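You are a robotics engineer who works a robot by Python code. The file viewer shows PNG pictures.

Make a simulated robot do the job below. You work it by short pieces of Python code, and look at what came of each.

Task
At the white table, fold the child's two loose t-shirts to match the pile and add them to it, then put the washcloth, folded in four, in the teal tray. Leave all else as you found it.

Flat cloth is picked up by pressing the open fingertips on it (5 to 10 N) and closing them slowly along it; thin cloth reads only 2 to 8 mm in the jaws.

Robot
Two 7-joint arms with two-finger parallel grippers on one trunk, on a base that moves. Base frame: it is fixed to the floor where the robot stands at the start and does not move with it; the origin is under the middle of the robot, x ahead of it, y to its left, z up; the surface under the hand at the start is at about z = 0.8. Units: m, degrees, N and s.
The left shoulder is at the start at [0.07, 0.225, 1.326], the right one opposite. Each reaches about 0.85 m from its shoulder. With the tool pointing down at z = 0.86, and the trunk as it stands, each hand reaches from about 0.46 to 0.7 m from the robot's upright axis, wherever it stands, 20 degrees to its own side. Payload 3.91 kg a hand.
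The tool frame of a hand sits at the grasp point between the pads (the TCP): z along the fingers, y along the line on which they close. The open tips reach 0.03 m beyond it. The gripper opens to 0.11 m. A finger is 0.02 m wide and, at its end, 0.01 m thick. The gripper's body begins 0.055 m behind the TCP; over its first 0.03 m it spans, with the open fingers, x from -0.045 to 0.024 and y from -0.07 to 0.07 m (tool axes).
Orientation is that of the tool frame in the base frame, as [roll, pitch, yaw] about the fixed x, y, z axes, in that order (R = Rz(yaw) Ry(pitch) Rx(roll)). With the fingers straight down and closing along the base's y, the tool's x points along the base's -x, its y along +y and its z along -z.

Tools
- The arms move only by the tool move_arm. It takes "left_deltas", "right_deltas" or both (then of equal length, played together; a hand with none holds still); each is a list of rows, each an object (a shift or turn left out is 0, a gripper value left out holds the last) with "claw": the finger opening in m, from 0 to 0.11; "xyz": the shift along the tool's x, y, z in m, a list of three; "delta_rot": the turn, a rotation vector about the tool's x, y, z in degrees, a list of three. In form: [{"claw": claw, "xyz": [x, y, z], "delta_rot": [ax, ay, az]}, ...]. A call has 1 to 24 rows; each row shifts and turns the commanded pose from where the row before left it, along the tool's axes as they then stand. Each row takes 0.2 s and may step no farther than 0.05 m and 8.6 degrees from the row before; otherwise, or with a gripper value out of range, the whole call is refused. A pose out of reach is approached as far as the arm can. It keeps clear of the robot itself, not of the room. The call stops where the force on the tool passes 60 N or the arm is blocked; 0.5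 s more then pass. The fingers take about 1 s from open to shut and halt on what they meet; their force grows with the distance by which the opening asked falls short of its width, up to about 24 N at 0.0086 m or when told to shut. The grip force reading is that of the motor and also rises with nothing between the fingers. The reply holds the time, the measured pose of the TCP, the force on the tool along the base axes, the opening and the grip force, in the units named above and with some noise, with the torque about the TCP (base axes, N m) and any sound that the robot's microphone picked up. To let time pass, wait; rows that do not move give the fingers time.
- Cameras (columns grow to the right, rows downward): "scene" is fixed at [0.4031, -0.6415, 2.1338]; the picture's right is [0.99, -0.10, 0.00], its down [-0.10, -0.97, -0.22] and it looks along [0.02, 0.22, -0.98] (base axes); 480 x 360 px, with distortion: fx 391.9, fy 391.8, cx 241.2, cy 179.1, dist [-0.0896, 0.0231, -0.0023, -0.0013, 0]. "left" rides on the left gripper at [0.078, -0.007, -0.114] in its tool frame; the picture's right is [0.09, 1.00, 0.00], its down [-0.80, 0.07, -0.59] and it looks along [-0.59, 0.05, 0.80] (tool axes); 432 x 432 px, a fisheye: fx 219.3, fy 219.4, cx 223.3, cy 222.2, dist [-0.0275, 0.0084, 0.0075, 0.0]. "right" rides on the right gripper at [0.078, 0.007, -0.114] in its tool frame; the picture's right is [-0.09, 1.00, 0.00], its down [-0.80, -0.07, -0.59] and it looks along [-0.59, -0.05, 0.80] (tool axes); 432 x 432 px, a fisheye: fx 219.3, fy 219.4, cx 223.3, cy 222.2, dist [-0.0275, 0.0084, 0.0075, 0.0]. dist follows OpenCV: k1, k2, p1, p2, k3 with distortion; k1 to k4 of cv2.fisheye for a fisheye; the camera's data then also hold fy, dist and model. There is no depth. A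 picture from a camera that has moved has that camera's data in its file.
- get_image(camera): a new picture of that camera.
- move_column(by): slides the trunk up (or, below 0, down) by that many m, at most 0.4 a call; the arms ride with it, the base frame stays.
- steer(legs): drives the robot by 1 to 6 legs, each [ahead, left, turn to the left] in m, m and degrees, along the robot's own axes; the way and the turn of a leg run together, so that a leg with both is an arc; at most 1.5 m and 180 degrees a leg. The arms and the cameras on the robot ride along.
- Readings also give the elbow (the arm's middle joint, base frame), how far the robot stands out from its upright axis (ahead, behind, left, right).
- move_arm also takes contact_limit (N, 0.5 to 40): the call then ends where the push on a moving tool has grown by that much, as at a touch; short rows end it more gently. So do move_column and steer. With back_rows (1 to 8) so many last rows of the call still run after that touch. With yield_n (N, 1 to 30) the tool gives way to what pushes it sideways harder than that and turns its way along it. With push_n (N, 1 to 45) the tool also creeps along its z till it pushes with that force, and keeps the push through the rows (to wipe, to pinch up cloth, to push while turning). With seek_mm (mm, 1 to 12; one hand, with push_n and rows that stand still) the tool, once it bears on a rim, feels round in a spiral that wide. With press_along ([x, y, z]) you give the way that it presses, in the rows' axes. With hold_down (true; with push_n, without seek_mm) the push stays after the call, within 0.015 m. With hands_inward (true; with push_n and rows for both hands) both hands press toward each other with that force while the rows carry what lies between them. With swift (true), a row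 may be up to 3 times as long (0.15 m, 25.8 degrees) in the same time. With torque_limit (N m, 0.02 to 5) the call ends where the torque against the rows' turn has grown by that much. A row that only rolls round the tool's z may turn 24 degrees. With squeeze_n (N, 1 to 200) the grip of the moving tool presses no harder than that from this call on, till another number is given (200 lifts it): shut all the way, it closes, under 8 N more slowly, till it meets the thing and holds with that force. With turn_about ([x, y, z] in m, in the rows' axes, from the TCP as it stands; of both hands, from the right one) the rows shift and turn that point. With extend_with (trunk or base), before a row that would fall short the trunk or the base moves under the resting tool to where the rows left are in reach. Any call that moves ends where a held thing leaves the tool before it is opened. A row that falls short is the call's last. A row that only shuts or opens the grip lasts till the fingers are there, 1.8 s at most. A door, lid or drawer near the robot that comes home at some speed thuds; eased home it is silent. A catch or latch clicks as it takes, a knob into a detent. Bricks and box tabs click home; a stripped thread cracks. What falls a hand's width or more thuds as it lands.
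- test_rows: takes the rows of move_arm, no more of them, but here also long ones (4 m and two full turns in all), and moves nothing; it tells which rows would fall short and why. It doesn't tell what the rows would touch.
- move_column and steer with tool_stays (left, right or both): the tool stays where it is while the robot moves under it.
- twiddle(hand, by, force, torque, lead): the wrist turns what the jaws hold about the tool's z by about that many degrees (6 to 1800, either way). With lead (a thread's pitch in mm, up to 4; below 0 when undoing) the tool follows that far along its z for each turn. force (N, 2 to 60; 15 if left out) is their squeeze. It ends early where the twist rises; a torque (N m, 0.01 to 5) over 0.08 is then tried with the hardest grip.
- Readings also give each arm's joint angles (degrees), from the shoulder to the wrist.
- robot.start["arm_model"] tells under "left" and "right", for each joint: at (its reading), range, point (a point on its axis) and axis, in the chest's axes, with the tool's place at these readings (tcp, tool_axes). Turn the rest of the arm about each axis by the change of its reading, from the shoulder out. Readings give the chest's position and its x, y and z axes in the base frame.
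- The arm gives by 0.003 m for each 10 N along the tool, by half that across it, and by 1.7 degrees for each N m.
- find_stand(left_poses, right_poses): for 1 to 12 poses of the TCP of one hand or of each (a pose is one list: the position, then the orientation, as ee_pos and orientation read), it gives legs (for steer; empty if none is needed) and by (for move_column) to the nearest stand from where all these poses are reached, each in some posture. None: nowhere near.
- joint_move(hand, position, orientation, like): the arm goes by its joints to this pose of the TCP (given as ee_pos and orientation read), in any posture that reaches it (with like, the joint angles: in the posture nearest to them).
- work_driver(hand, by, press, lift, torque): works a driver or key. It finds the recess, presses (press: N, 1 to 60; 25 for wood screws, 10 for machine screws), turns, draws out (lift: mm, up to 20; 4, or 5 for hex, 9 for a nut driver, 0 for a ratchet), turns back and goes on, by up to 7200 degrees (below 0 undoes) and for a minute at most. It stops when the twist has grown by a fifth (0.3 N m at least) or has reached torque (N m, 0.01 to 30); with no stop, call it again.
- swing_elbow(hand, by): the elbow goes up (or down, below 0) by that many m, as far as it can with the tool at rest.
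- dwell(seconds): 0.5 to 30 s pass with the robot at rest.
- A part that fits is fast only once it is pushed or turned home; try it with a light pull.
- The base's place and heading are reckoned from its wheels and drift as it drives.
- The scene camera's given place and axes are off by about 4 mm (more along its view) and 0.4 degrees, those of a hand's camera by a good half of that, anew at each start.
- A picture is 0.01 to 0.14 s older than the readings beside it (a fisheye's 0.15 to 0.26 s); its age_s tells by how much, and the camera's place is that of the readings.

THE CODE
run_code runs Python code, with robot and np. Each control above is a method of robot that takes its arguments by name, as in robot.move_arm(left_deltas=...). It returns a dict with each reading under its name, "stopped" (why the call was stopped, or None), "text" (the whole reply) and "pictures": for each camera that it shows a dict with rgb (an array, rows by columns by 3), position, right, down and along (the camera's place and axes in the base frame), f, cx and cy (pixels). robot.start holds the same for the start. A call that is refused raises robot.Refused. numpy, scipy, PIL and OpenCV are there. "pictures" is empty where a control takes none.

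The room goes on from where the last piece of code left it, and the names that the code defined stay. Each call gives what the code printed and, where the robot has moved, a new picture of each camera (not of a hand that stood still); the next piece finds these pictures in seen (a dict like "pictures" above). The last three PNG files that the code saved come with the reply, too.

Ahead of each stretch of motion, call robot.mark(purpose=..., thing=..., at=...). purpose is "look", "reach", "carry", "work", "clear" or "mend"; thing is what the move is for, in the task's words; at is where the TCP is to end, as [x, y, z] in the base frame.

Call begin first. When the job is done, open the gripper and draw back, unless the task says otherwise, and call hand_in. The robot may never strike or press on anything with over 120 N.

Request:
begin()

```text
The code runs in /workdir/runs/start0.
time_s: 0.0
left_ee_pos: [0.3685, -0.069, 0.9633]
left_orientation: [179.8, -0.1, 179.9]
left_wrist_force: [0.0, 0.0, 0.0]
left_torque: [0.0, 0.0, 0.0]
left_width: 0.1098
left_gripper_force: 0.0
left_joint angles: [8.5, -6.6, -45.5, 101.8, 3.7, -112.6, 42.4]
left_elbow: [0.128, 0.176, 1.035]
right_ee_pos: [0.3664, -0.4931, 0.983]
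right_orientation: [-180.0, -0.1, -180.0]
right_wrist_force: [0.0, 0.0, 0.0]
right_torque: [0.0, 0.0, 0.0]
right_width: 0.1098
right_gripper_force: 0.1
right_joint angles: [-33.4, 89.9, 19.0, 100.4, -75.8, -2.7, 99.9]
right_elbow: [0.089, -0.525, 1.321]
trunk travel left (down, up): [-0.821, 0.119]
robot x, y, heading: [-0.0021, -0.0004, -0.1]
stands out: [0.42, 0.26, 0.28, 0.58]
chest position: [0.0036, -0.0034, 1.326]
chest axes: [[1.0, 0.0, -0.0027], [0.0, 1.0, 0.0026], [0.0027, -0.0026, 1.0]]
at 0 s; pictures: scene, right, left
```

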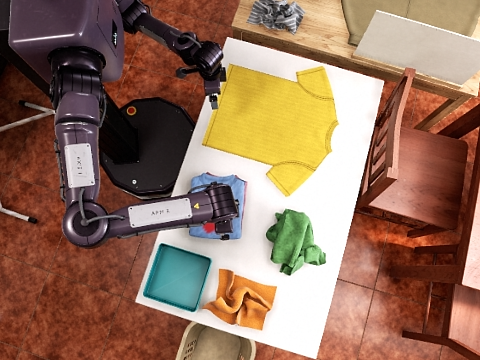

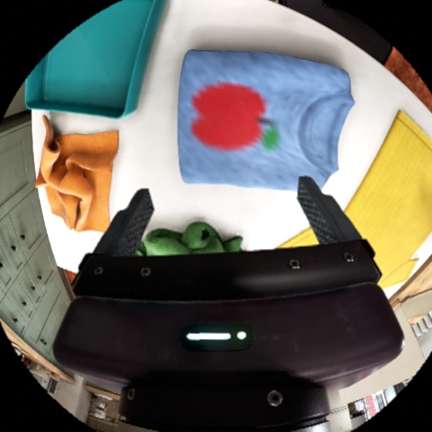

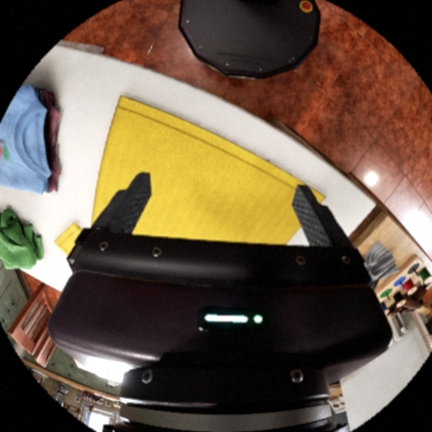

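```python
import numpy as np, cv2, json
from PIL import Image
print(robot.start.keys())
for k,v in robot.start.items():
    if k not in ('pictures','text'): print(k, v)
for c,p in robot.start['pictures'].items():
    print(c, {k:v for k,v in p.items() if k!='rgb'})
def save(name, rgb, s=3):
    im=cv2.resize(rgb,None,fx=s,fy=s,interpolation=cv2.INTER_CUBIC)
    Image.fromarray(im).save(name)
P=robot.start['pictures']
save('scene0.png',P['scene']['rgb'],3)
save('right0.png',P['right']['rgb'],2.5)
save('left0.png',P['left']['rgb'],2.5)
print([m for m in dir(robot) if not m.startswith('_')])
```

```text
dict_keys(['stopped', 'text', 'time_s', 'left_ee_pos', 'left_orientation', 'left_wrist_force', 'left_torque', 'left_width', 'left_gripper_force', 'left_joint angles', 'left_elbow', 'right_ee_pos', 'right_orientation', 'right_wrist_force', 'right_torque', 'right_width', 'right_gripper_force', 'right_joint angles', 'right_elbow', 'trunk travel left (down, up)', 'robot x, y, heading', 'stands out', 'chest position', 'chest axes', 'pictures', 'arm_model'])
stopped None
time_s 0.0
left_ee_pos [0.3685, -0.069, 0.9633]
left_orientation [179.8, -0.1, 179.9]
left_wrist_force [0.0, 0.0, 0.0]
left_torque [0.0, 0.0, 0.0]
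left_width 0.1098
left_gripper_force 0.0
left_joint angles [8.5, -6.6, -45.5, 101.8, 3.7, -112.6, 42.4]
left_elbow [0.128, 0.176, 1.035]
right_ee_pos [0.3664, -0.4931, 0.983]
right_orientation [-180.0, -0.1, -180.0]
right_wrist_force [0.0, 0.0, 0.0]
right_torque [0.0, 0.0, 0.0]
right_width 0.1098
right_gripper_force 0.1
right_joint angles [-33.4, 89.9, 19.0, 100.4, -75.8, -2.7, 99.9]
right_elbow [0.089, -0.525, 1.321]
trunk travel left (down, up) [-0.821, 0.119]
robot x, y, heading [-0.0021, -0.0004, -0.1]
stands out [0.42, 0.26, 0.28, 0.58]
chest position [0.0036, -0.0034, 1.326]
chest axes [[1.0, 0.0, -0.0027], [0.0, 1.0, 0.0026], [0.0027, -0.0026, 1.0]]
arm_model {'left': {'at': [8.55, -6.62, -45.54, 101.83, 3.74, -112.6, 42.36], 'range': [[-66.0, 170.0], [-23.0, 147.0], [-147.0, 147.0], [2.0, 144.0], [-84.0, 84.0], [-115.0, 115.0], [-172.0, 172.0]], 'point': [[0.0664, 0.1584, 0.0], [0.0664, 0.2284, -0.0002], [0.08, 0.2178, -0.0886], [0.1251, 0.1789, -0.2909], [0.3117, -0.0171, -0.1992], [0.3627, -0.0637, -0.1702], [0.3629, -0.0638, -0.2252]], 'axis': [[0.0, -1.0, 0.0026], [0.9885, 0.0004, 0.1513], [-0.1503, 0.1178, 0.9816], [-0.7178, -0.6958, -0.0264], [-0.2865, 0.2607, 0.9219], [-0.6749, -0.7379, -0.0011], [-0.0031, 0.0014, 1.0]], 'slides': [False, False, False, False, False, False, False], 'tcp': [0.3633, -0.064, -0.3602], 'tool_axes': [[-1.0, 0.0014, -0.0031], [0.0015, 1.0, -0.0014], [0.0031, -0.0014, -1.0]]}, 'right': {'at': [-33.4, 89.91, 19.02, 100.36, -75.85, -2.74, 99.95], 'range': [[-66.0, 170.0], [-23.0, 147.0], [-147.0, 147.0], [2.0, 144.0], [-84.0, 84.0], [-115.0, 115.0], [-172.0, 172.0]], 'point': [[0.0664, -0.1516, 0.0008], [0.0664, -0.2216, 0.0009], [0.0663, -0.3116, 0.0011], [0.0855, -0.5216, -0.0036], [0.3608, -0.4904, -0.0734], [0.3605, -0.4872, -0.1483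], [0.3606, -0.4874, -0.2033]], 'axis': [[0.0, -1.0, 0.0026], [-0.8364, 0.0014, 0.5482], [-0.0009, -1.0, 0.0012], [0.2457, 0.001, 0.9694], [0.1734, -0.9839, -0.0429], [0.9848, 0.1734, 0.0025], [0.0033, -0.0043, -1.0]], 'slides': [False, False, False, False, False, False, False], 'tcp': [0.3611, -0.488, -0.3383], 'tool_axes': [[-1.0, -0.0007, -0.0033], [-0.0007, 1.0, -0.0043], [0.0033, -0.0043, -1.0]]}}
scene {'position': array([ 0.4031, -0.6415,  2.1338]), 'right': array([ 0.9948, -0.102 ,  0.    ]), 'down': array([-0.0996, -0.9711, -0.2168]), 'along': array([ 0.0221,  0.2156, -0.9762]), 'f': 391.9, 'cx': 241.2, 'cy': 179.1, 'fy': 391.8, 'dist': array([-0.0896,  0.0231, -0.0023, -0.0013,  0.    ]), 'model': 'radial', 'age_s': 0.081}
right {'position': array([ 0.288, -0.486,  1.098]), 'right': array([8.780e-02, 9.962e-01, 8.000e-04]), 'down': array([ 0.8013, -0.0711,  0.594 ]), 'along': array([ 0.5918, -0.0515, -0.8044]), 'f': 219.3, 'cx': 223.3, 'cy': 222.2, 'fy': 219.4, 'dist': array([-0.0275,  0.0084,  0.0075,  0.    ]), 'model': 'fisheye', 'age_s': 0.227}
left {'position': array([ 0.2899, -0.0747,  1.0775]), 'right': array([-0.0859,  0.9962,  0.004 ]), 'down': array([0.8014, 0.0668, 0.5944]), 'along': array([ 0.5919,  0.0543, -0.8042]), 'f': 219.3, 'cx': 223.3, 'cy': 222.2, 'fy': 219.4, 'dist': array([-0.0275,  0.0084,  0.0075,  0.    ]), 'model': 'fisheye', 'age_s': 0.191}
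['Refused', 'start']
at 0 s; pictures: scene0.png, right0.png, left0.png
```

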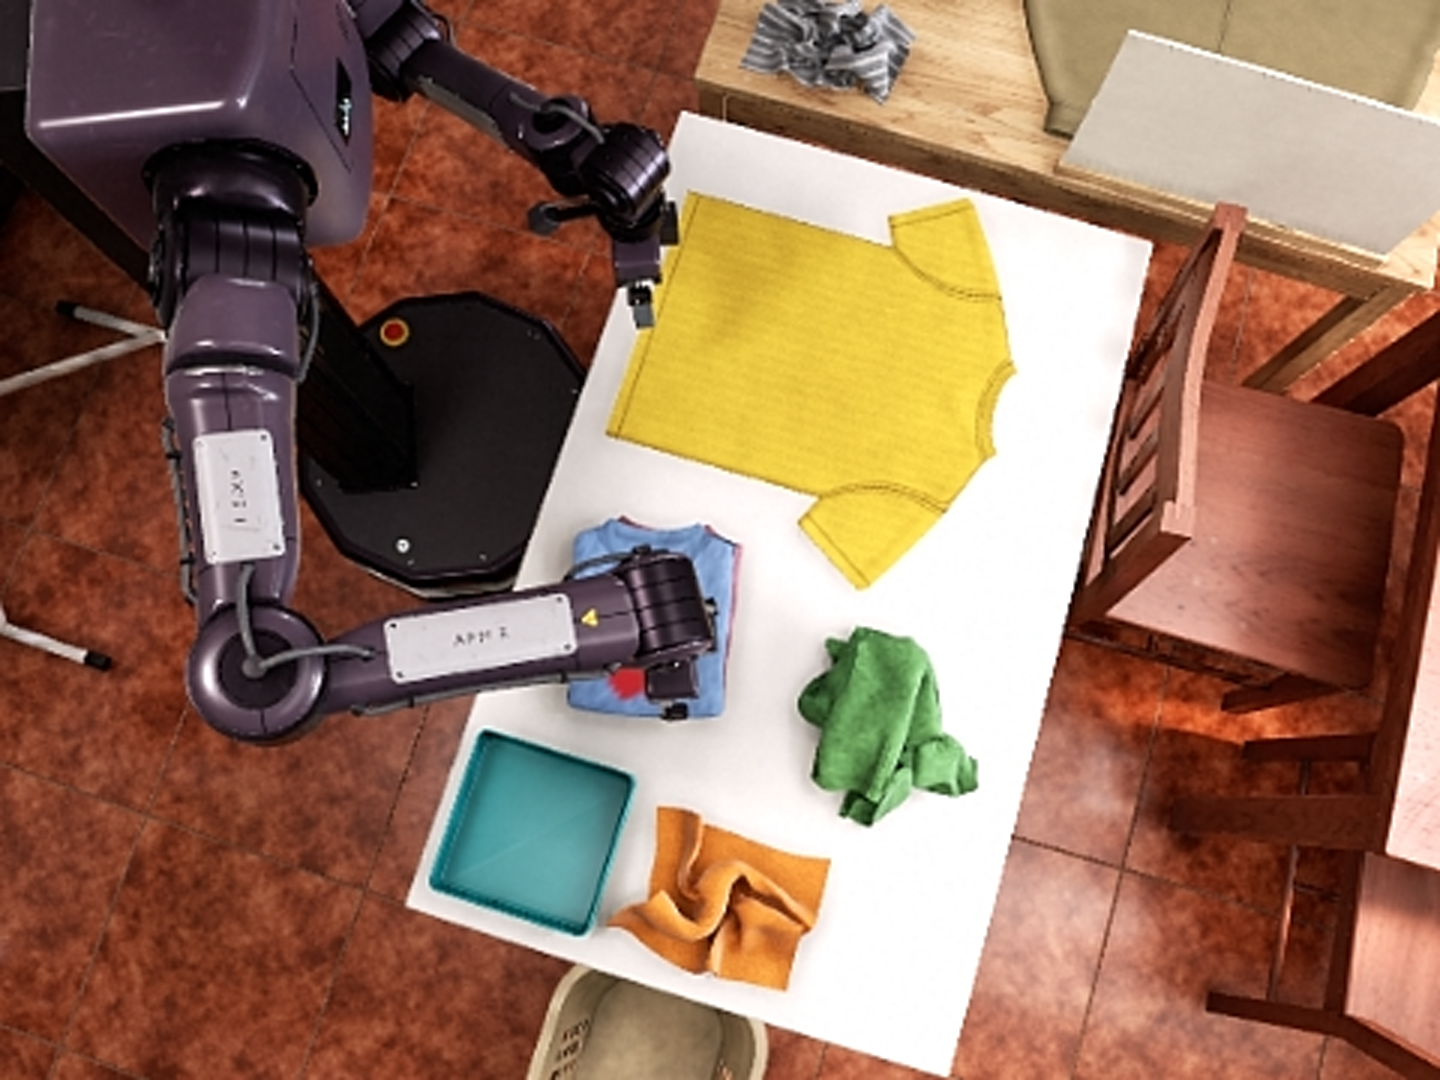

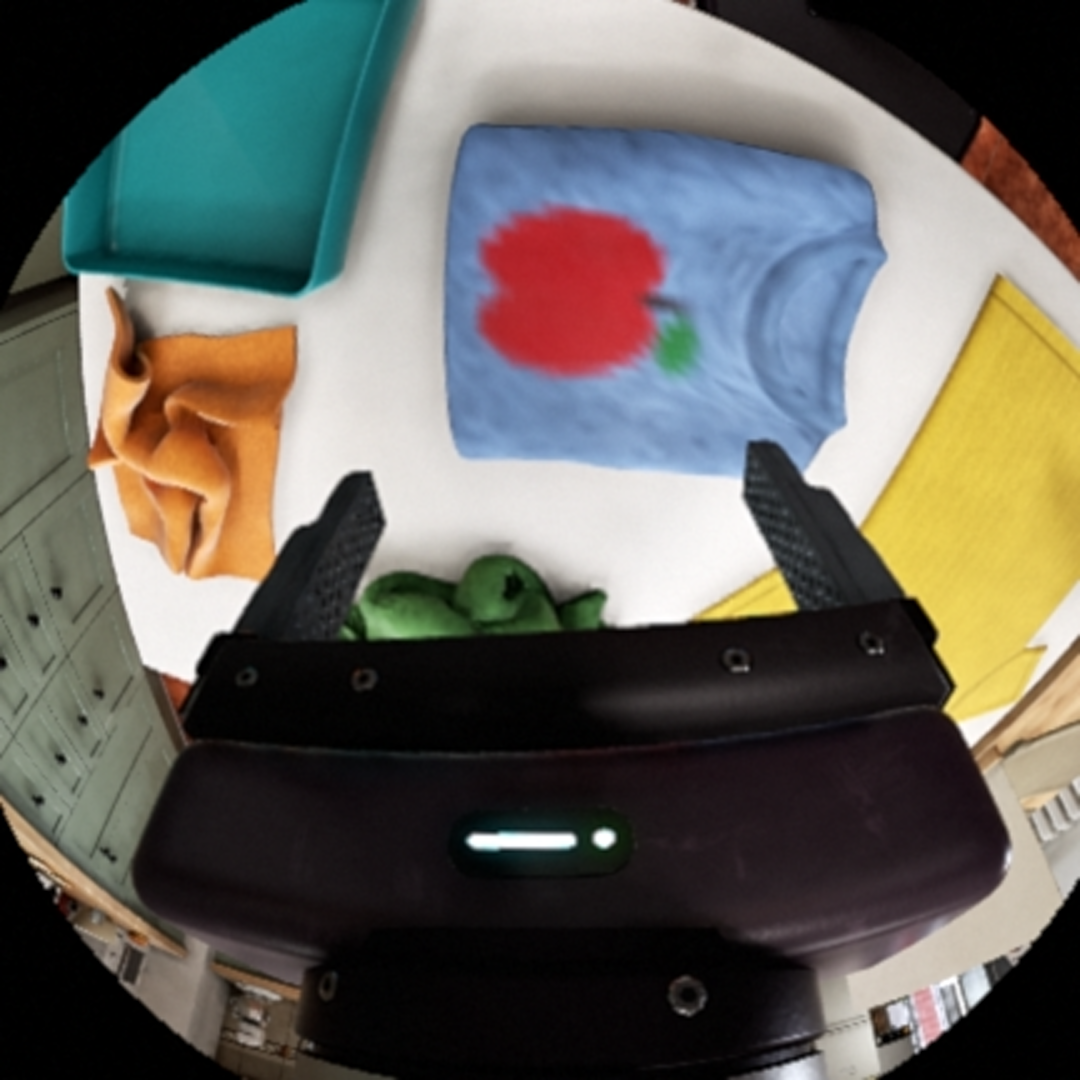

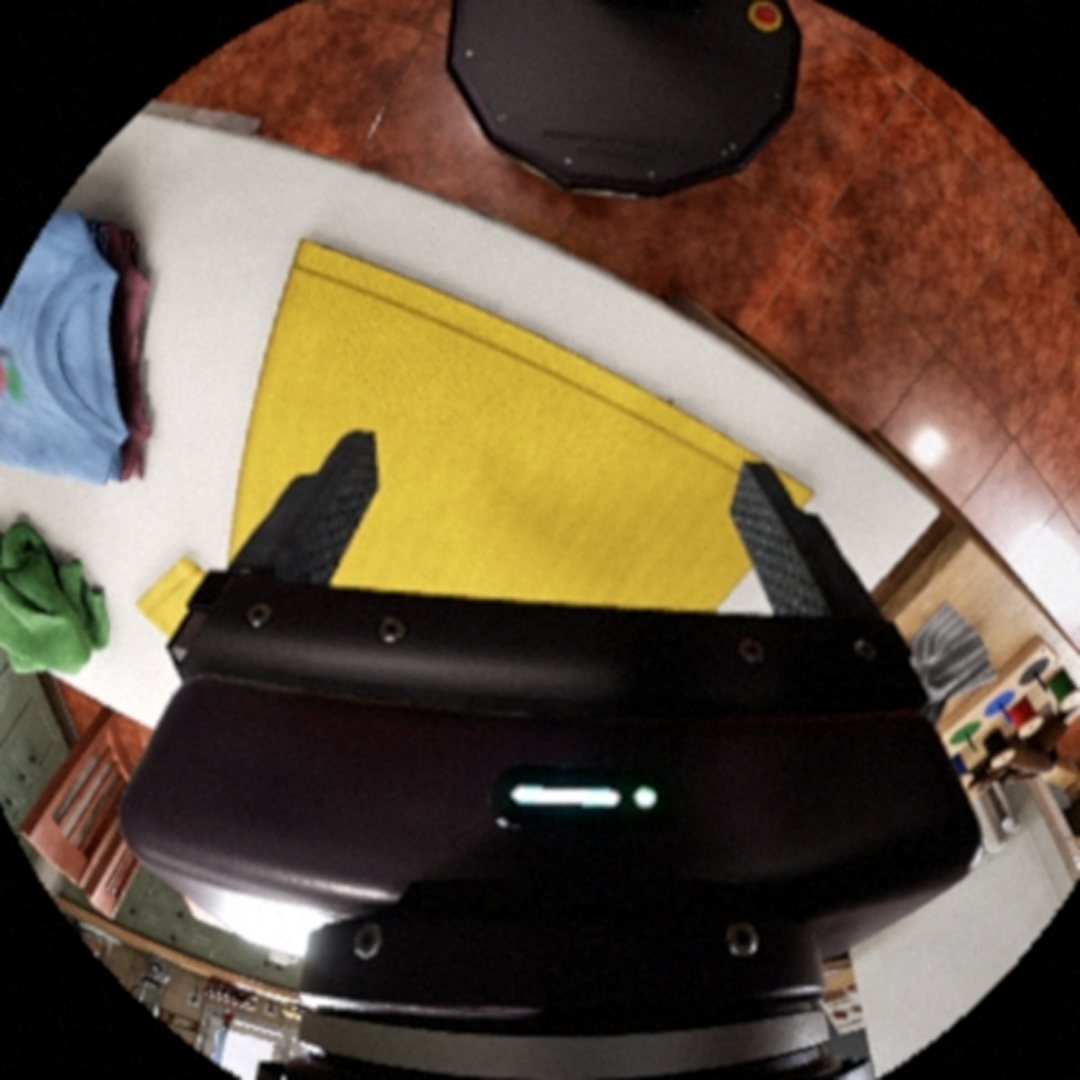

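```python
from scipy.spatial.transform import Rotation as Rot
def cam_R(p):
    return np.stack([p['right'],p['down'],p['along']],axis=0).astype(float)
def proj(p, X):
    X=np.asarray(X,float); sh=X.shape[:-1]
    Xc=(X.reshape(-1,3)-np.array(p['position']))@cam_R(p).T
    d=np.asarray(p['dist'],float)
    if p['model']=='fisheye':
        r=np.hypot(Xc[:,0],Xc[:,1]); th=np.arctan2(r,Xc[:,2])
        td=th*(1+d[0]*th**2+d[1]*th**4+d[2]*th**6+d[3]*th**8)
        s=td/np.maximum(r,1e-9)
        u=p['f']*Xc[:,0]*s+p['cx']; v=p['fy']*Xc[:,1]*s+p['cy']
        bad=th>1.45; u[bad]=-1e4; v[bad]=-1e4
    else:
        x=Xc[:,0]/Xc[:,2]; y=Xc[:,1]/Xc[:,2]; r2=x*x+y*y
        k=1+d[0]*r2+d[1]*r2**2+d[4]*r2**3
        xd=x*k+2*d[2]*x*y+d[3]*(r2+2*x*x); yd=y*k+d[2]*(r2+2*y*y)+2*d[3]*x*y
        u=p['f']*xd+p['cx']; v=p['fy']*yd+p['cy']
    return np.stack([u,v],-1).reshape(sh+(2,))
def ray(p,u,v):
    K=np.array([[p['f'],0,p['cx']],[0,p['fy'],p['cy']],[0,0,1]],float)
    d=np.asarray(p['dist'],float)
    if p['model']=='fisheye':
        x=(u-p['cx'])/p['f']; y=(v-p['cy'])/p['fy']; td=np.hypot(x,y); th=td
        for _ in range(30):
            f=th*(1+d[0]*th**2+d[1]*th**4+d[2]*th**6+d[3]*th**8)-td
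            th-=f/(1+3*d[0]*th**2+5*d[1]*th**4+7*d[2]*th**6+9*d[3]*th**8)
        c=np.array([np.sin(th)*x/max(td,1e-9),np.sin(th)*y/max(td,1e-9),np.cos(th)])
    else:
        q=cv2.undistortPoints(np.array([[[u,v]]],float),K,d)[0,0]
        c=np.array([q[0],q[1],1.0])
    w=cam_R(p).T@c
    return w/np.linalg.norm(w)
def back(p,u,v,z):
    w=ray(p,u,v); o=np.array(p['position'],float)
    return o+w*(z-o[2])/w[2]
def tri(obs):
    A=np.zeros((3,3)); b=np.zeros(3)
    for p,u,v in obs:
        w=ray(p,u,v); M=np.eye(3)-np.outer(w,w); A+=M; b+=M@np.array(p['position'])
    X=np.linalg.solve(A,b)
    return X,[float(np.linalg.norm(np.cross(ray(p,u,v),X-np.array(p['position'])))) for p,u,v in obs]
def up(u,v,s): return ((u+0.5)/s-0.5,(v+0.5)/s-0.5)
S=P['scene'];L=P['left'];R_=P['right']
# yellow hem corner near the pile
print(tri([(S,*up(608,434,3)),(L,*up(302,240,2.5)),(R_,*up(1000,275,2.5))]))
print(tri([(S,*up(692,191,3)),(L,*up(813,494,2.5))]))
print('table corner',tri([(S,*up(683,112,3)),(L,*up(940,513,2.5))]))
print('washcloth corner',tri([(S,*up(658,806,3)),(R_,*up(297,326,2.5))]))
print('pile corner',tri([(S,*up(722,714,3)),(R_,*up(460,455,2.5))]))
print('pile corner',tri([(S,*up(569,706,3)),(R_,*up(470,127,2.5))]))
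print('collar',tri([(S,*up(618,519,3)),(R_,*up(886,256,2.5))]))
print('tray',tri([(S,*up(636,775,3)),(R_,*up(305,293,2.5))]))
for n,(u,v) in dict(a=(683,112),b=(1152,243),c=(948,1076),d=(407,905)).items():
    print(n,back(S,*up(u,v,3),0.8))
```

```text
(array([ 0.30597205, -0.2048638 ,  0.80288627]), [0.0038591678370196373, 0.002656018990687782, 0.0022485576577730075])
(array([0.43860601, 0.10712185, 0.78761709]), [5.198463293578114e-05, 5.198463293548617e-05])
table corner (array([0.43675364, 0.21902242, 0.79347847]), [0.0017611600498131906, 0.0017611600498131487])
washcloth corner (array([ 0.32828445, -0.64311123,  0.79843067]), [0.00018829763536444945, 0.00018829763536440817])
pile corner (array([ 0.40984462, -0.55053743,  0.83377917]), [0.0005576188872908229, 0.0005576188872908561])
pile corner (array([ 0.23986312, -0.52379715,  0.81931003]), [0.001084726517194102, 0.0010847265171941075])
collar (array([ 0.30970663, -0.31712937,  0.83001373]), [0.0045064024286468616, 0.004506402428646952])
tray (array([ 0.30834175, -0.60845624,  0.8473483 ]), [0.0023486382332328338, 0.0023486382332328186])
a [0.43757169 0.21312735 0.8       ]
b [ 1.00510846 -0.02511132  0.8       ]
c [ 0.61272024 -0.96343253  0.8       ]
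d [ 0.04275203 -0.72401876  0.8       ]
at 0 s; pictures: none, as the robot has not moved
```

```python
TH=np.radians(-22.8)
EU=np.array([np.cos(TH),np.sin(TH),0]); EV=np.array([-np.sin(TH),np.cos(TH),0]); EZ=np.array([0,0,1.])
ZT=0.796
def T2B(u,v,z): return u*EU+v*EV+z*EZ
def B2T(X): X=np.asarray(X,float); return np.array([X@EU,X@EV,X[2]])
def ortho(p,name=None,ur=(0.28,0.98),vr=(-0.70,0.42),z=None,ppm=1200,grid=0.05,marks=None,gain=1.0):
    z=ZT if z is None else z
    H=int((ur[1]-ur[0])*ppm); W=int((vr[1]-vr[0])*ppm)
    uu=ur[1]-(np.arange(H)+.5)/ppm; vv=vr[1]-(np.arange(W)+.5)/ppm
    U,V=np.meshgrid(uu,vv,indexing='ij')
    X=U[...,None]*EU+V[...,None]*EV+z*EZ
    m=proj(p,X).astype(np.float32)
    im=cv2.remap(p['rgb'],m[...,0],m[...,1],cv2.INTER_CUBIC)
    if gain!=1: im=np.clip(im.astype(float)*gain,0,255).astype(np.uint8)
    raw=im.copy()
    if grid:
        ov=im.copy()
        for g in np.arange(np.ceil(ur[0]/grid)*grid,ur[1],grid):
            y=int((ur[1]-g)*ppm); cv2.line(ov,(0,y),(W,y),(0,0,0),1)
        for g in np.arange(np.ceil(vr[0]/grid)*grid,vr[1],grid):
            x=int((vr[1]-g)*ppm); cv2.line(ov,(x,0),(x,H),(0,0,0),1)
        im=cv2.addWeighted(ov,0.22,im,0.78,0)
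        for g in np.arange(np.ceil(ur[0]/grid)*grid,ur[1],grid):
            y=int((ur[1]-g)*ppm); cv2.putText(im,'%.2f'%g,(2,y-2),0,0.42,(0,0,255),1,cv2.LINE_AA)
        for g in np.arange(np.ceil(vr[0]/grid)*grid,vr[1],grid):
            x=int((vr[1]-g)*ppm); cv2.putText(im,'%.2f'%g,(x-18,12),0,0.42,(0,0,255),1,cv2.LINE_AA)
    if marks is not None:
        for mk in marks:
            cv2.drawMarker(im,(int((vr[1]-mk[1])*ppm),int((ur[1]-mk[0])*ppm)),(255,0,255),cv2.MARKER_CROSS,12,1)
    if name: Image.fromarray(im).save(name)
    return raw
ortho(S,'o_scene.png');
ortho(R_,'o_right.png',ur=(0.28,0.72),vr=(-0.52,-0.08),z=0.83,ppm=2200);
ortho(L,'o_left.png',ur=(0.28,0.72),vr=(-0.35,0.40),ppm=1600);
```

```text
at 0 s; pictures: o_scene.png, o_right.png, o_left.png
```

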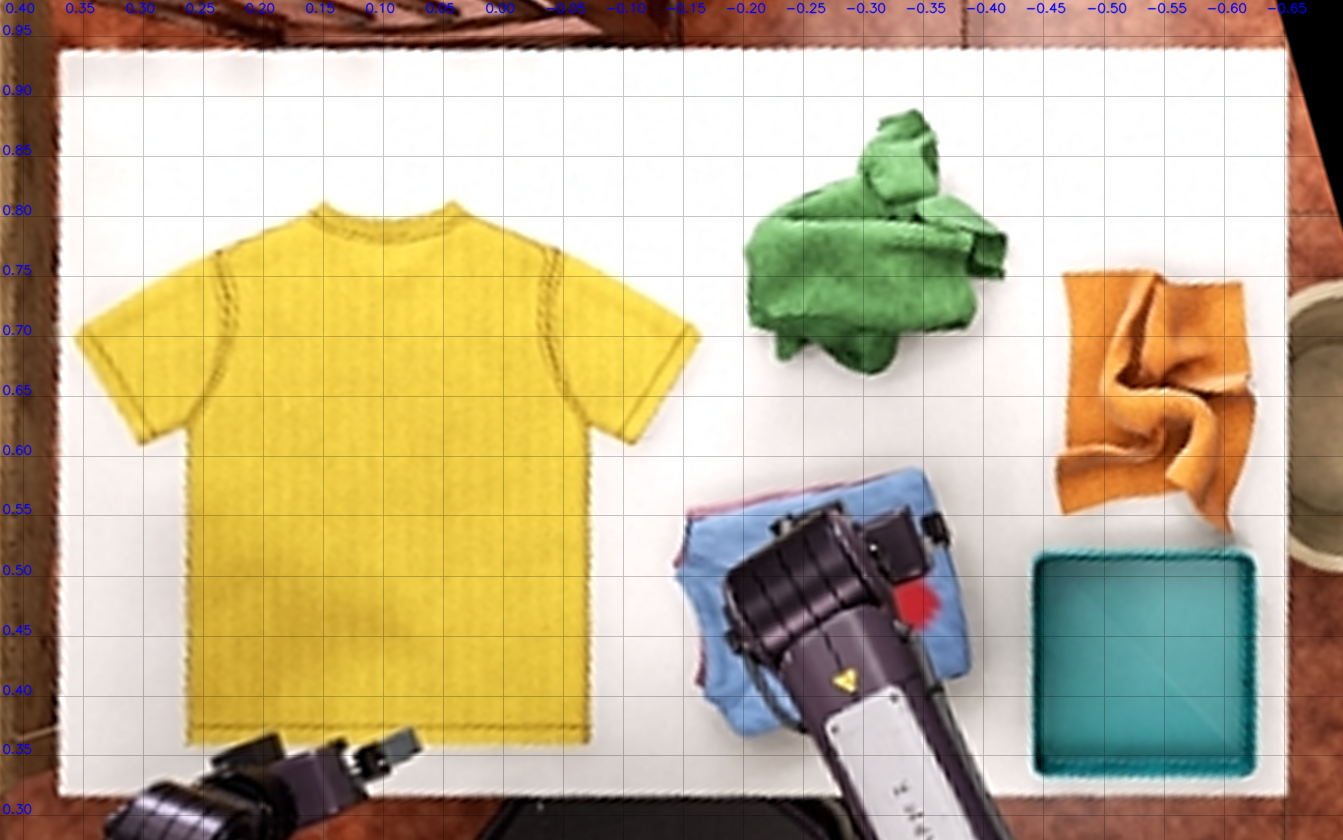

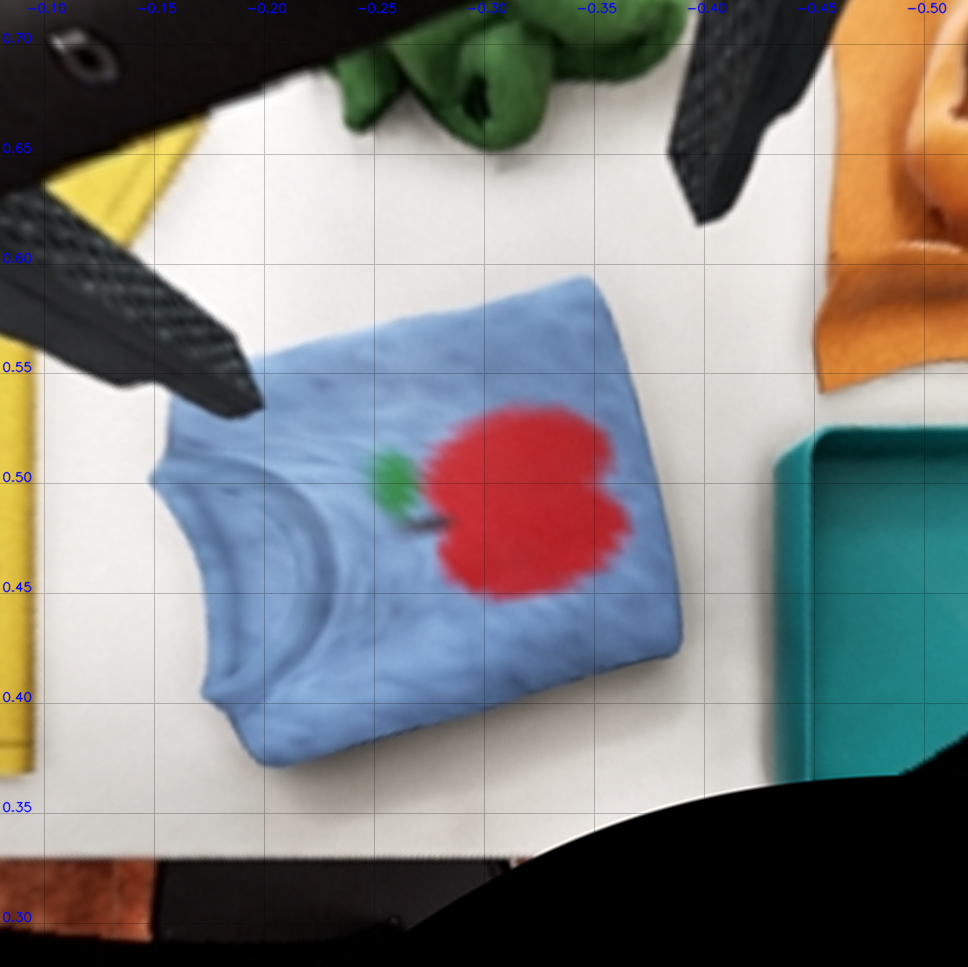

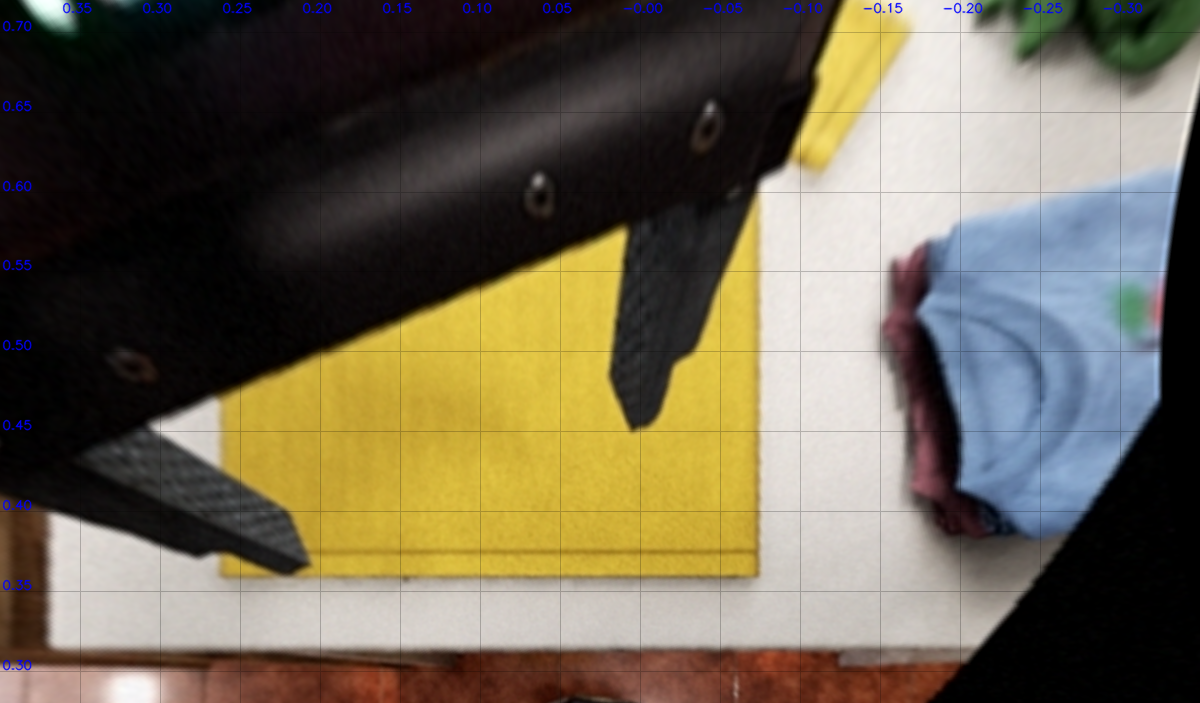

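```python
from scipy.spatial.transform import Slerp
from scipy.interpolate import PchipInterpolator
ST=dict(robot.start)
def upd(r):
    for k,v in r.items():
        if k not in('pictures',): ST[k]=v
    return r
def cur(h):
    return np.array(ST[h+'_ee_pos'],float), Rot.from_euler('xyz',ST[h+'_orientation'],degrees=True).as_matrix()
RT=Rot.from_euler('z',TH).as_matrix()
R0=np.diag([-1.,1,-1])
def ori(yaw=0,lean=(0,0)):
    """table frame. yaw: where the hand's front faces; lean: (deg toward +u, deg toward +v) that the fingers point"""
    a=np.radians(lean); rv=np.array([a[1],-a[0],0])
    return RT@Rot.from_rotvec(rv).as_matrix()@Rot.from_euler('z',yaw,degrees=True).as_matrix()@R0
def tip(u,v,z,yaw=0,lean=(0,0)):
    R=ori(yaw,lean); return T2B(u,v,z)-0.03*R[:,2],R
def rows_from(p,R,poses,claws=None):
    rows=[]
    for i,(q,Q) in enumerate(poses):
        r={'xyz':[float(x) for x in R.T@(q-p)],'delta_rot':[float(x) for x in Rot.from_matrix(R.T@Q).as_rotvec(degrees=True)]}
        if claws is not None and claws[i] is not None: r['claw']=float(np.clip(claws[i],0,0.11))
        rows.append(r); p,R=q,Q
    return rows
def eul(R): return [float(x) for x in Rot.from_matrix(R).as_euler('xyz',degrees=True)]
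def hyp(pose,ub,vb,hd,dz):
    """the pose as seen from a stand (ub,vb,heading in table frame, trunk shift), moved to the present stand"""
    x,y,h=ST['robot x, y, heading']
    A=Rot.from_euler('z',TH+np.radians(hd)).as_matrix(); Bm=Rot.from_euler('z',h,degrees=True).as_matrix()
    p,R=pose
    q=A.T@(p-T2B(ub,vb,0)); q[2]-=dz
    return Bm@q+np.array([x,y,0]), Bm@A.T@R
Lp=[tip(0.695,0.325,0.90,0,(15,0)),tip(0.695,0.325,0.80,0,(15,0)),tip(0.695,0.185,0.92,0,(15,10)),tip(0.695,0.045,0.81,0,(15,20))]
Rp=[tip(0.375,0.245,0.90),tip(0.375,0.245,0.80),tip(0.375,0.185,0.86,0,(0,10)),tip(0.375,0.125,0.81,0,(0,20))]
st=(0.10,0.095,0,-0.08)
r=robot.test_rows(left_deltas=rows_from(*cur('left'),[hyp(x,*st) for x in Lp]),right_deltas=rows_from(*cur('right'),[hyp(x,*st) for x in Rp]))
print(r)
r=robot.find_stand(left_poses=[[*map(float,p),*eul(R)] for p,R in Lp],right_poses=[[*map(float,p),*eul(R)] for p,R in Rp])
print(r)
```

```text
{'stopped': None, 'text': "left hand would fall short: row 1, 2, 4 (row 1: the arm would meet the robot's body; short by 0.238 m and 9.0 degrees; the last pose is in reach with the trunk moved by -0.05 m; with extend_with the robot looks for a place from which the rows are in reach)\nright hand would fall short: row 1, 2, 3, 4 (row 1: joint 1, 7 at its end (1 is at the shoulder); short by 0.33 m and 0.0 degrees; the last pose is in reach with the trunk moved by 0.1 m; with extend_with the robot looks for a place from which the rows are in reach)", 'left hand would fall short': "row 1, 2, 4 (row 1: the arm would meet the robot's body; short by 0.238 m and 9.0 degrees; the last pose is in reach with the trunk moved by -0.05 m; with extend_with the robot looks for a place from which the rows are in reach)", 'right hand would fall short': 'row 1, 2, 3, 4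 (row 1: joint 1, 7 at its end (1 is at the shoulder); short by 0.33 m and 0.0 degrees; the last pose is in reach with the trunk moved by 0.1 m; with extend_with the robot looks for a place from which the rows are in reach)', 'pictures': {}}
{'stopped': None, 'text': 'legs: None\nby: None', 'legs': None, 'by': None, 'pictures': {}}
at 0 s; pictures: scene
```

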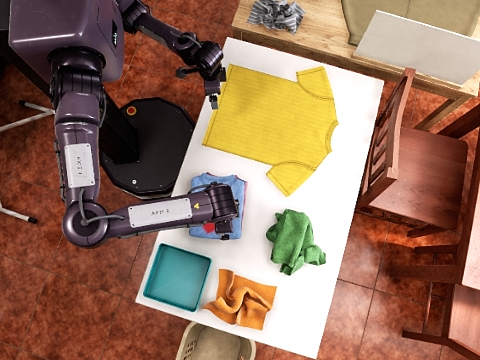

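```python
from scipy.optimize import least_squares
AM=robot.start['arm_model']
def rotm(a,t):
    K=np.array([[0,-a[2],a[1]],[a[2],0,-a[0]],[-a[1],a[0],0]]); return np.eye(3)+np.sin(t)*K+(1-np.cos(t))*K@K
MD={}
for h in AM:
    m=AM[h]; ax=np.array(m['axis'],float); ax/=np.linalg.norm(ax,axis=1)[:,None]
    MD[h]=dict(at=np.array(m['at']),rng=np.array(m['range']),pt=np.array(m['point']),ax=ax,tcp=np.array(m['tcp']),R=Rot.from_matrix(np.array(m['tool_axes']).T).as_matrix())
def fk(h,q):
    m=MD[h]; R=np.eye(3); t=np.zeros(3); pts=[]; axs=[]
    for i in range(7):
        pts.append(R@m['pt'][i]+t); axs.append(R@m['ax'][i])
        Ri=rotm(m['ax'][i],np.radians(q[i]-m['at'][i]))
        t=t+R@(m['pt'][i]-Ri@m['pt'][i]); R=R@Ri
    return R@m['tcp']+t,R@m['R'],np.array(pts),np.array(axs)
for h in MD:
    p,R,pts,axs=fk(h,np.zeros(7)); print(h,p.round(3),R.round(2),pts.round(3),axs.round(2),sep='\n')
def one(h,poses):
    r=robot.test_rows(**{h+'_deltas':rows_from(*cur(h),poses)}); return r['text']
print(one('left',[hyp(x,*st) for x in Lp]))
print(one('right',[hyp(x,*st) for x in Rp]))
```

```text
left
[ 0.069  0.226 -0.85 ]
[[-1. -0.  0.]
 [-0.  1. -0.]
 [-0. -0. -1.]]
[[ 0.066  0.158  0.   ]
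 [ 0.066  0.228 -0.   ]
 [ 0.067  0.228 -0.09 ]
 [ 0.087  0.228 -0.3  ]
 [ 0.068  0.227 -0.585]
 [ 0.068  0.227 -0.66 ]
 [ 0.068  0.227 -0.715]]
[[ 0. -1.  0.]
 [ 1.  0.  0.]
 [-0.  0.  1.]
 [-0. -1.  0.]
 [ 1.  0.  0.]
 [ 0. -1.  0.]
 [-0.  0.  1.]]
right
[ 0.069 -0.224 -0.849]
[[-1. -0.  0.]
 [-0.  1. -0.]
 [-0. -0. -1.]]
[[ 0.066 -0.152  0.001]
 [ 0.066 -0.222  0.001]
 [ 0.067 -0.222 -0.089]
 [ 0.087 -0.222 -0.299]
 [ 0.068 -0.223 -0.584]
 [ 0.068 -0.223 -0.659]
 [ 0.068 -0.223 -0.714]]
[[ 0. -1.  0.]
 [-1. -0. -0.]
 [ 0. -0. -1.]
 [ 0. -1.  0.]
 [-1. -0. -0.]
 [ 0. -1.  0.]
 [ 0. -0. -1.]]
left hand would fall short: row 1, 2, 4 (row 1: the arm would meet the robot's body; short by 0.252 m and 10.0 degrees; the last pose is in reach with the trunk moved by -0.05 m; with extend_with the robot looks for a place from which the rows are in reach)
right hand would fall short: row 1, 2, 3, 4 (row 1: joint 1, 7 at its end (1 is at the shoulder); short by 0.33 m and 0.0 degrees; the last pose is in reach with the trunk moved by 0.1 m; with extend_with the robot looks for a place from which the rows are in reach)
at 0 s; pictures: scene
```

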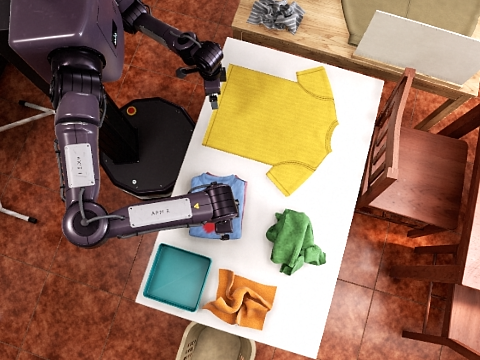

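```python
def backy(p,u,v,y):
    w=ray(p,u,v); o=np.array(p['position'],float); return o+w*(y-o[1])/w[1]
for n,(u,v),y in [('chest front bottom',(362,240),-0.15),('chest front bottom',(362,240),-0.12),('chest top front',(240,110),-0.13),('chest top back',(30,125),-0.13),('col bottom front',(415,480),-0.06),('col bottom back',(345,490),-0.06),('col top',(312,262),-0.06)]:
    print(n,backy(S,*up(u,v,3),y).round(3))
def chest():
    return np.array(ST['chest position']),np.array(ST['chest axes']).T
def ik(h,p,R,q0,w=0.0,qref=None):
    m=MD[h]; lo,hi=m['rng'][:,0]+1,m['rng'][:,1]-1
    qref=q0 if qref is None else qref
    def f(q):
        a,A,_,_=fk(h,q)
        return np.r_[(a-p)*10,Rot.from_matrix(A@R.T).as_rotvec()*2,(w+1e-5)*np.radians(q-qref)]
    s=least_squares(f,np.clip(q0,lo+.1,hi-.1),bounds=(lo,hi),max_nfev=60,x_scale=30)
    a,A,pts,_=fk(h,s.x)
    return s.x,np.linalg.norm(a-p),np.degrees(np.linalg.norm(Rot.from_matrix(A@R.T).as_rotvec())),pts
def tochest(pose,ub,vb,hd,dz):
    A=Rot.from_euler('z',TH+np.radians(hd)).as_matrix(); p,R=pose
    q=A.T@(p-T2B(ub,vb,0))-np.array([0.0045,-0.003,1.326+dz]); return q,A.T@R
rng=np.random.default_rng(0)
def sols(h,p,R,n=30):
    out=[]; m=MD[h]
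    for i in range(n):
        q0=m['rng'][:,0]+rng.random(7)*(m['rng'][:,1]-m['rng'][:,0])
        q,e,ea,pts=ik(h,p,R,q0)
        if e<0.002 and ea<1: out.append((q,pts[3],min((q-m['rng'][:,0]).min(),(m['rng'][:,1]-q).min())))
    return sorted(out,key=lambda s:s[1][2])
for h,pose in (('left',Lp[1]),('right',Rp[1])):
    print(h)
    for q,e,mg in sols(h,*tochest(pose,*st)): print(q.round(0),e.round(2),round(mg))
```

```text
chest front bottom [ 0.143 -0.15   1.222]
chest front bottom [ 0.127 -0.12   1.167]
chest top front [ 0.106 -0.13   1.395]
chest top back [-0.043 -0.13   1.407]
col bottom front [-0.069 -0.06   0.204]
col bottom back [-0.196 -0.06   0.186]
col top [ 0.032 -0.06   1.02 ]
left
[ 18.  -1.  -1.  83.  14. -85. -13.] [ 0.18  0.22 -0.28] 22
[ 30.  17. -11.  71. -73. -70.  78.] [ 0.23  0.31 -0.24] 11
[ 34.  23. -20.  70. -75. -62.  86.] [ 0.24  0.34 -0.22] 9
[ 35.  24. -23.  70. -75. -60.  88.] [ 0.24  0.34 -0.22] 9
[ 35.  24. -23.  70. -75. -60.  88.] [ 0.24  0.34 -0.22] 9
[ 53.  37. -60.  72. -70. -35. 108.] [ 0.27  0.39 -0.14] 14
[ 54.  37. -61.  72. -69. -34. 108.] [ 0.27  0.4  -0.14] 15
[ 66.  39. -82.  74. -63. -23. 117.] [ 0.29  0.4  -0.1 ] 21
[  83.   37. -111.   77.  -53.  -10.  130.] [ 0.31  0.4  -0.04] 31
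[  90.   34. -124.   78.  -47.   -4.  136.] [ 0.32  0.38 -0.01] 23
right
[   4.  -10.  -59.   93.   -7. -104.   66.] [ 0.1  -0.16 -0.29] 11
[   6.   -8.  -64.   93.    8. -104.   56.] [ 0.11 -0.16 -0.29] 11
[   7.   -8.  -65.   93.   13. -104.   52.] [ 0.11 -0.16 -0.29] 11
[   8.   -8.  -67.   93.   20. -104.   48.] [ 0.12 -0.16 -0.29] 11
[   9.   -8.  -69.   93.   24. -104.   45.] [ 0.12 -0.16 -0.29] 11
[  10.   -8.  -70.   92.   29. -105.   42.] [ 0.13 -0.16 -0.29] 10
[  24.  -11.  -86.   83.   77. -114.   10.] [ 0.19 -0.14 -0.26] 1
[  86.  -21. -116.   86.  -65.   -2. -162.] [ 0.34 -0.1  -0.03] 2
[  86.  -22. -117.   86.  -64.   -2. -162.] [ 0.34 -0.09 -0.02] 1
[  86.  -22. -117.   86.  -64.   -2. -162.] [ 0.34 -0.09 -0.02] 1
[  87.  -22. -118.   86.  -63.   -1. -161.] [ 0.34 -0.09 -0.02] 1
at 0 s; pictures: none, as the robot has not moved
```

```python
import time
def bfk(h,Q):
    m=MD[h]; N=len(Q); R=np.tile(np.eye(3),(N,1,1)); t=np.zeros((N,3)); pts=np.zeros((N,7,3)); axs=np.zeros((N,7,3))
    for i in range(7):
        a=m['ax'][i]; pts[:,i]=R@m['pt'][i]+t; axs[:,i]=R@a
        K=np.array([[0,-a[2],a[1]],[a[2],0,-a[0]],[-a[1],a[0],0]]); th=np.radians(Q[:,i]-m['at'][i])[:,None,None]
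        Ri=np.eye(3)+np.sin(th)*K+(1-np.cos(th))*(K@K)
        t=t+np.einsum('nij,nj->ni',R,m['pt'][i]-Ri@m['pt'][i]); R=R@Ri
    return R@m['tcp']+t,R@m['R'],pts,axs
def bik(h,Pp,Rr,Q,it=25):
    m=MD[h]; lo,hi=m['rng'][:,0],m['rng'][:,1]; Q=Q.copy()
    for k in range(it):
        p,R,pts,axs=bfk(h,Q)
        e=np.concatenate([Pp-p,0.3*Rot.from_matrix(Rr@R.transpose(0,2,1)).as_rotvec()],1)
        J=np.concatenate([np.cross(axs,p[:,None]-pts),0.3*axs],2).transpose(0,2,1)
        for _ in range(2):
            dq=np.einsum('nji,nj->ni',J,np.linalg.solve(J@J.transpose(0,2,1)+1e-4*np.eye(6),e[...,None])[...,0])
            blk=((Q<=lo+1e-6)&(dq<0))|((Q>=hi-1e-6)&(dq>0))
            if not blk.any(): break
            J=J*(~blk)[:,None,:]
        dq=np.degrees(dq); s=np.minimum(1,25/np.maximum(np.abs(dq).max(1),1e-9))
        Q=np.clip(Q+dq*s[:,None],lo,hi)
    p,R,pts,axs=bfk(h,Q)
    err=np.linalg.norm(Pp-p,axis=1)+0.3*np.linalg.norm(Rot.from_matrix(Rr@R.transpose(0,2,1)).as_rotvec(),axis=1)
    return Q,err,pts,p,R
def spheres(pts,p,R):
    """centres (N,K,3), radii (K)"""
    C=[];r=[]
    for s in (0.55,0.8,1.0): C.append(pts[:,1]*(1-s)+pts[:,3]*s); r.append(0.055)
    for s in (0.25,0.5,0.75,1.0): C.append(pts[:,3]*(1-s)+pts[:,4]*s); r.append(0.045)
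    C.append(pts[:,5]); r.append(0.05); C.append(pts[:,6]); r.append(0.04)
    for o,rr in (((-0.01,0.04,-0.08),0.038),((-0.01,-0.04,-0.08),0.038),((0.078,0,-0.12),0.025),((0,0,-0.01),0.02)):
        C.append(p+R@np.array(o)); r.append(rr)
    return np.stack(C,1),np.array(r)
def boxd(C,lo,hi):
    d=np.maximum(np.maximum(np.array(lo)-C,C-np.array(hi)),0); return np.linalg.norm(d,axis=-1)
def quality(h,Q,pts,p,R,dz):
    m=MD[h]; mg=np.minimum(Q-m['rng'][:,0],m['rng'][:,1]-Q); mg[:,3]=np.minimum(Q[:,3]-12,144-Q[:,3])
    C,r=spheres(pts,p,R)
    body=np.minimum(boxd(C,(-0.08,-0.14,-0.15),(0.14,0.14,0.1))-r,boxd(C,(-0.25,-0.08,-1),(0.03,0.08,0))-r).min(1)
    tab=(C[:,:8,2]+1.326+dz-r[:8]).min(1)-0.85
    return np.minimum(np.minimum(mg.min(1),body*500+5),tab*500+5),C,r
def seeds(h,n,seed=0):
    g=np.random.default_rng(seed); m=MD[h]
    return m['rng'][:,0]+g.random((n,7))*(m['rng'][:,1]-m['rng'][:,0])
def track(h,poses,st,n=60,Q0=None):
    Q=seeds(h,n) if Q0 is None else np.atleast_2d(np.array(Q0,float)); n=len(Q); sc=np.full(n,99.); Qs=[];Cs=[]
    for i,ps in enumerate(poses):
        p,R=tochest(ps,*st)
        Qn,err,pts,pp,RR=bik(h,np.tile(p,(n,1)),np.tile(R,(n,1,1)),Q,30 if i==0 else 8)
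        ql,C,r=quality(h,Qn,pts,pp,RR,st[3]); ql=np.where(err>0.003,-err*1000,ql)
        if i: ql=np.where(np.abs(Qn-Q).max(1)>60,-50,ql)
        sc=np.minimum(sc,ql); Q=Qn; Qs.append(Q); Cs.append(C)
    return sc,np.stack(Qs,1),np.stack(Cs,1),r
def both(Lp,Rp,st,n=60):
    sl,Ql,Cl,r=track('left',Lp,st,n); sr,Qr,Cr,_=track('right',Rp,st,n)
    il=np.argsort(-sl)[:10]; ir=np.argsort(-sr)[:10]; best=(-1e9,)
    for a in il:
        for b in ir:
            d=(np.linalg.norm(Cl[a][:,:,None]-Cr[b][:,None],axis=-1)-r[:,None]-r[None]).min()
            s=min(sl[a],sr[b],d*500+5)
            if s>best[0]: best=(s,sl[a],sr[b],d,Ql[a],Qr[b])
    return best
def sidepath(u,v0,v1,hh,fl,yaw=0,n=5,tl=20):
    sg=np.sign(v0-v1); out=[]
    for s in np.linspace(0,1,n):
        out.append(tip(u,v0+(v1-v0)*(1-np.cos(np.pi*s))/2,0.80+hh*np.sin(np.pi*s),yaw,(fl,sg*tl*s)))
    return out
t0=time.time(); res=[]
for ub in (0.04,0.10,0.16):
  for vb,hd in ((0.095,0),(0.19,0),(0.0,22.8),(0.08,22.8),(0.16,22.8),(-0.05,40),(0.05,40)):
    for dz in (0,-0.08):
      st=(ub,vb,hd,dz)
      far=sidepath(0.695,0.325,0.045,0.11,20); near=sidepath(0.375,0.245,0.125,0.05,0)
      for nm,(a,b) in (('Lfar',(far,near)),('Lnear',(near,far))):
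        x=both(a,b,st,30); res.append((x[0],st,nm,x[1:4]))
res.sort(key=lambda x:-x[0])
for x in res[:14]: print(round(x[0],1),x[1],x[2],np.round(x[3],3))
print([ (round(x[0],1),x[1],x[2],np.round(x[3],2)) for x in res if x[1][1]==0.095])
print(time.time()-t0)
```

```text
6.5 (0.16, 0.095, 0, 0) Lfar [6.488 7.664 0.068]
6.2 (0.16, 0.08, 22.8, 0) Lnear [ 6.166 14.009  0.123]
5.2 (0.16, 0.05, 40, 0) Lnear [9.502 5.156 0.126]
3.8 (0.1, 0.08, 22.8, 0) Lnear [3.792 9.923 0.1  ]
2.8 (0.16, -0.05, 40, 0) Lnear [7.908 2.82  0.126]
2.0 (0.16, 0.19, 0, 0) Lnear [2.008 5.768 0.114]
1.3 (0.1, 0.05, 40, 0) Lnear [ 1.334 11.129  0.126]
0.0 (0.1, 0.095, 0, -0.08) Lfar [0.    2.568 0.075]
0.0 (0.1, -0.05, 40, -0.08) Lnear [0.    1.696 0.114]
0.0 (0.16, 0.095, 0, -0.08) Lfar [0.    7.395 0.119]
0.0 (0.16, 0.0, 22.8, -0.08) Lfar [0.    7.175 0.016]
-0.6 (0.16, 0.16, 22.8, 0) Lnear [-0.633 10.127  0.126]
-0.9 (0.1, 0.095, 0, 0) Lfar [-0.921  2.106  0.048]
-1.1 (0.16, -0.05, 40, -0.08) Lnear [ 0.    -1.116  0.076]
[(np.float64(6.5), (0.16, 0.095, 0, 0), 'Lfar', array([6.49, 7.66, 0.07])), (np.float64(0.0), (0.1, 0.095, 0, -0.08), 'Lfar', array([0.  , 2.57, 0.08])), (np.float64(0.0), (0.16, 0.095, 0, -0.08), 'Lfar', array([0.  , 7.4 , 0.12])), (np.float64(-0.9), (0.1, 0.095, 0, 0), 'Lfar', array([-0.92,  2.11,  0.05])), (np.float64(-19.2), (0.04, 0.095, 0, -0.08), 'Lfar', array([-19.22,   0.18,   0.03])), (np.float64(-42.6), (0.16, 0.095, 0, -0.08), 'Lnear', array([  0.  , -42.61,   0.06])), (np.float64(-59.1), (0.04, 0.095, 0, 0), 'Lfar', array([-59.09,   7.43,  -0.06])), (np.float64(-78.0), (0.1, 0.095, 0, -0.08), 'Lnear', array([-1.742e+01, -7.803e+01,  6.000e-02])), (np.float64(-95.0), (0.1, 0.095, 0, 0), 'Lnear', array([ 4.790e+00, -9.499e+01,  8.000e-02])), (np.float64(-103.4), (0.16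, 0.095, 0, 0), 'Lnear', array([   6.36, -103.4 ,    0.11])), (np.float64(-117.0), (0.04, 0.095, 0, -0.08), 'Lnear', array([-3.9110e+01, -1.1704e+02,  5.0000e-02])), (np.float64(-189.3), (0.04, 0.095, 0, 0), 'Lnear', array([ 5.4700e+00, -1.8931e+02,  5.0000e-02]))]
5.628629684448242
at 0 s; pictures: none, as the robot has not moved
```

```python
res=[]
for ub in (0.10,0.13,0.16,0.19):
  for dz in (0.06,0.03,0,-0.04):
    st=(ub,0.095,0,dz)
    fs={fl:round(track('left',sidepath(0.695,0.325,0.045,0.11,fl),st,40)[0].max()) for fl in (0,10,20,30)}
    ns={fl:round(track('right',sidepath(0.375,0.245,0.125,0.05,fl),st,40)[0].max()) for fl in (10,0,-10,-20,-30)}
    print(st,fs,ns)
x=both(sidepath(0.695,0.325,0.045,0.11,20),sidepath(0.375,0.245,0.125,0.05,-15),(0.15,0.095,0,0),80)
print(x[:4]); print(x[4].round(0)); print(x[5].round(0))
```

```text
(0.1, 0.095, 0, 0.06) {0: -106, 10: -95, 20: -50, 30: -50} {10: 7, 0: 1, -10: 0, -20: -13, -30: -34}
(0.1, 0.095, 0, 0.03) {0: -92, 10: -50, 20: -41, 30: -4} {10: 10, 0: 3, -10: 4, -20: 1, -30: -25}
(0.1, 0.095, 0, 0) {0: -50, 10: -43, 20: -1, 30: 4} {10: 10, 0: 2, -10: 3, -20: 4, -30: -12}
(0.1, 0.095, 0, -0.04) {0: -49, 10: -9, 20: 1, 30: 11} {10: 10, 0: 3, -10: 0, -20: 1, -30: 1}
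(0.13, 0.095, 0, 0.06) {0: -51, 10: -50, 20: -29, 30: -8} {10: 10, 0: 3, -10: 0, -20: -3, -30: -26}
(0.13, 0.095, 0, 0.03) {0: -50, 10: -30, 20: -2, 30: 2} {10: 12, 0: 4, -10: 2, -20: 2, -30: -10}
(0.13, 0.095, 0, 0) {0: -50, 10: -4, 20: 4, 30: 9} {10: 12, 0: 6, -10: 1, -20: 3, -30: 0}
(0.13, 0.095, 0, -0.04) {0: -24, 10: -4, 20: 0, 30: 13} {10: 12, 0: 3, -10: 0, -20: 0, -30: 3}
(0.16, 0.095, 0, 0.06) {0: -50, 10: -31, 20: -5, 30: -1} {10: 11, 0: 5, -10: -1, -20: -3, -30: -15}
(0.16, 0.095, 0, 0.03) {0: -32, 10: -2, 20: 3, 30: 7} {10: 12, 0: 6, -10: 1, -20: 2, -30: -3}
(0.16, 0.095, 0, 0) {0: -11, 10: 0, 20: 6, 30: 12} {10: 13, 0: 8, -10: -6, -20: 1, -30: 2}
(0.16, 0.095, 0, -0.04) {0: -4, 10: 0, 20: 1, 30: 15} {10: 14, 0: 8, -10: 0, -20: 0, -30: 0}
(0.19, 0.095, 0, 0.06) {0: -30, 10: -5, 20: 1, 30: 3} {10: 12, 0: 7, -10: -3, -20: -4, -30: -10}
(0.19, 0.095, 0, 0.03) {0: -4, 10: 0, 20: 6, 30: 10} {10: 14, 0: 9, -10: -2, -20: -1, -30: -3}
(0.19, 0.095, 0, 0) {0: -8, 10: 0, 20: 8, 30: 14} {10: 15, 0: 10, -10: 1, -20: -3, -30: 2}
(0.19, 0.095, 0, -0.04) {0: -4, 10: 1, 20: 5, 30: 17} {10: 14, 0: 10, -10: 0, -20: 0, -30: 0}
(np.float64(0.8500341089234666), np.float64(5.792311046729159), np.float64(0.8500341089234666), np.float64(0.024717635271360228))
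[[ 12.  25. -18.  82. -43. -60.  62.]
 [ 15.  15. -13.  92. -56. -80.  69.]
 [ 22.   6. -26.  89. -50. -93.  74.]
 [ 34.  -1. -48.  70. -40. -91.  84.]
 [ 43. -13. -65.  40. -29. -77.  87.]]
[[ 47. -14. -93.  64. -81. -26. 167.]
 [ 48.  -5. -89.  80. -83. -26. 171.]
 [ 47.   8. -86.  95. -81. -27. 170.]
 [ 43.  21. -85. 103. -74. -27. 161.]
 [ 38.  28. -85. 101. -62. -25. 147.]]
at 0 s; pictures: none, as the robot has not moved
```

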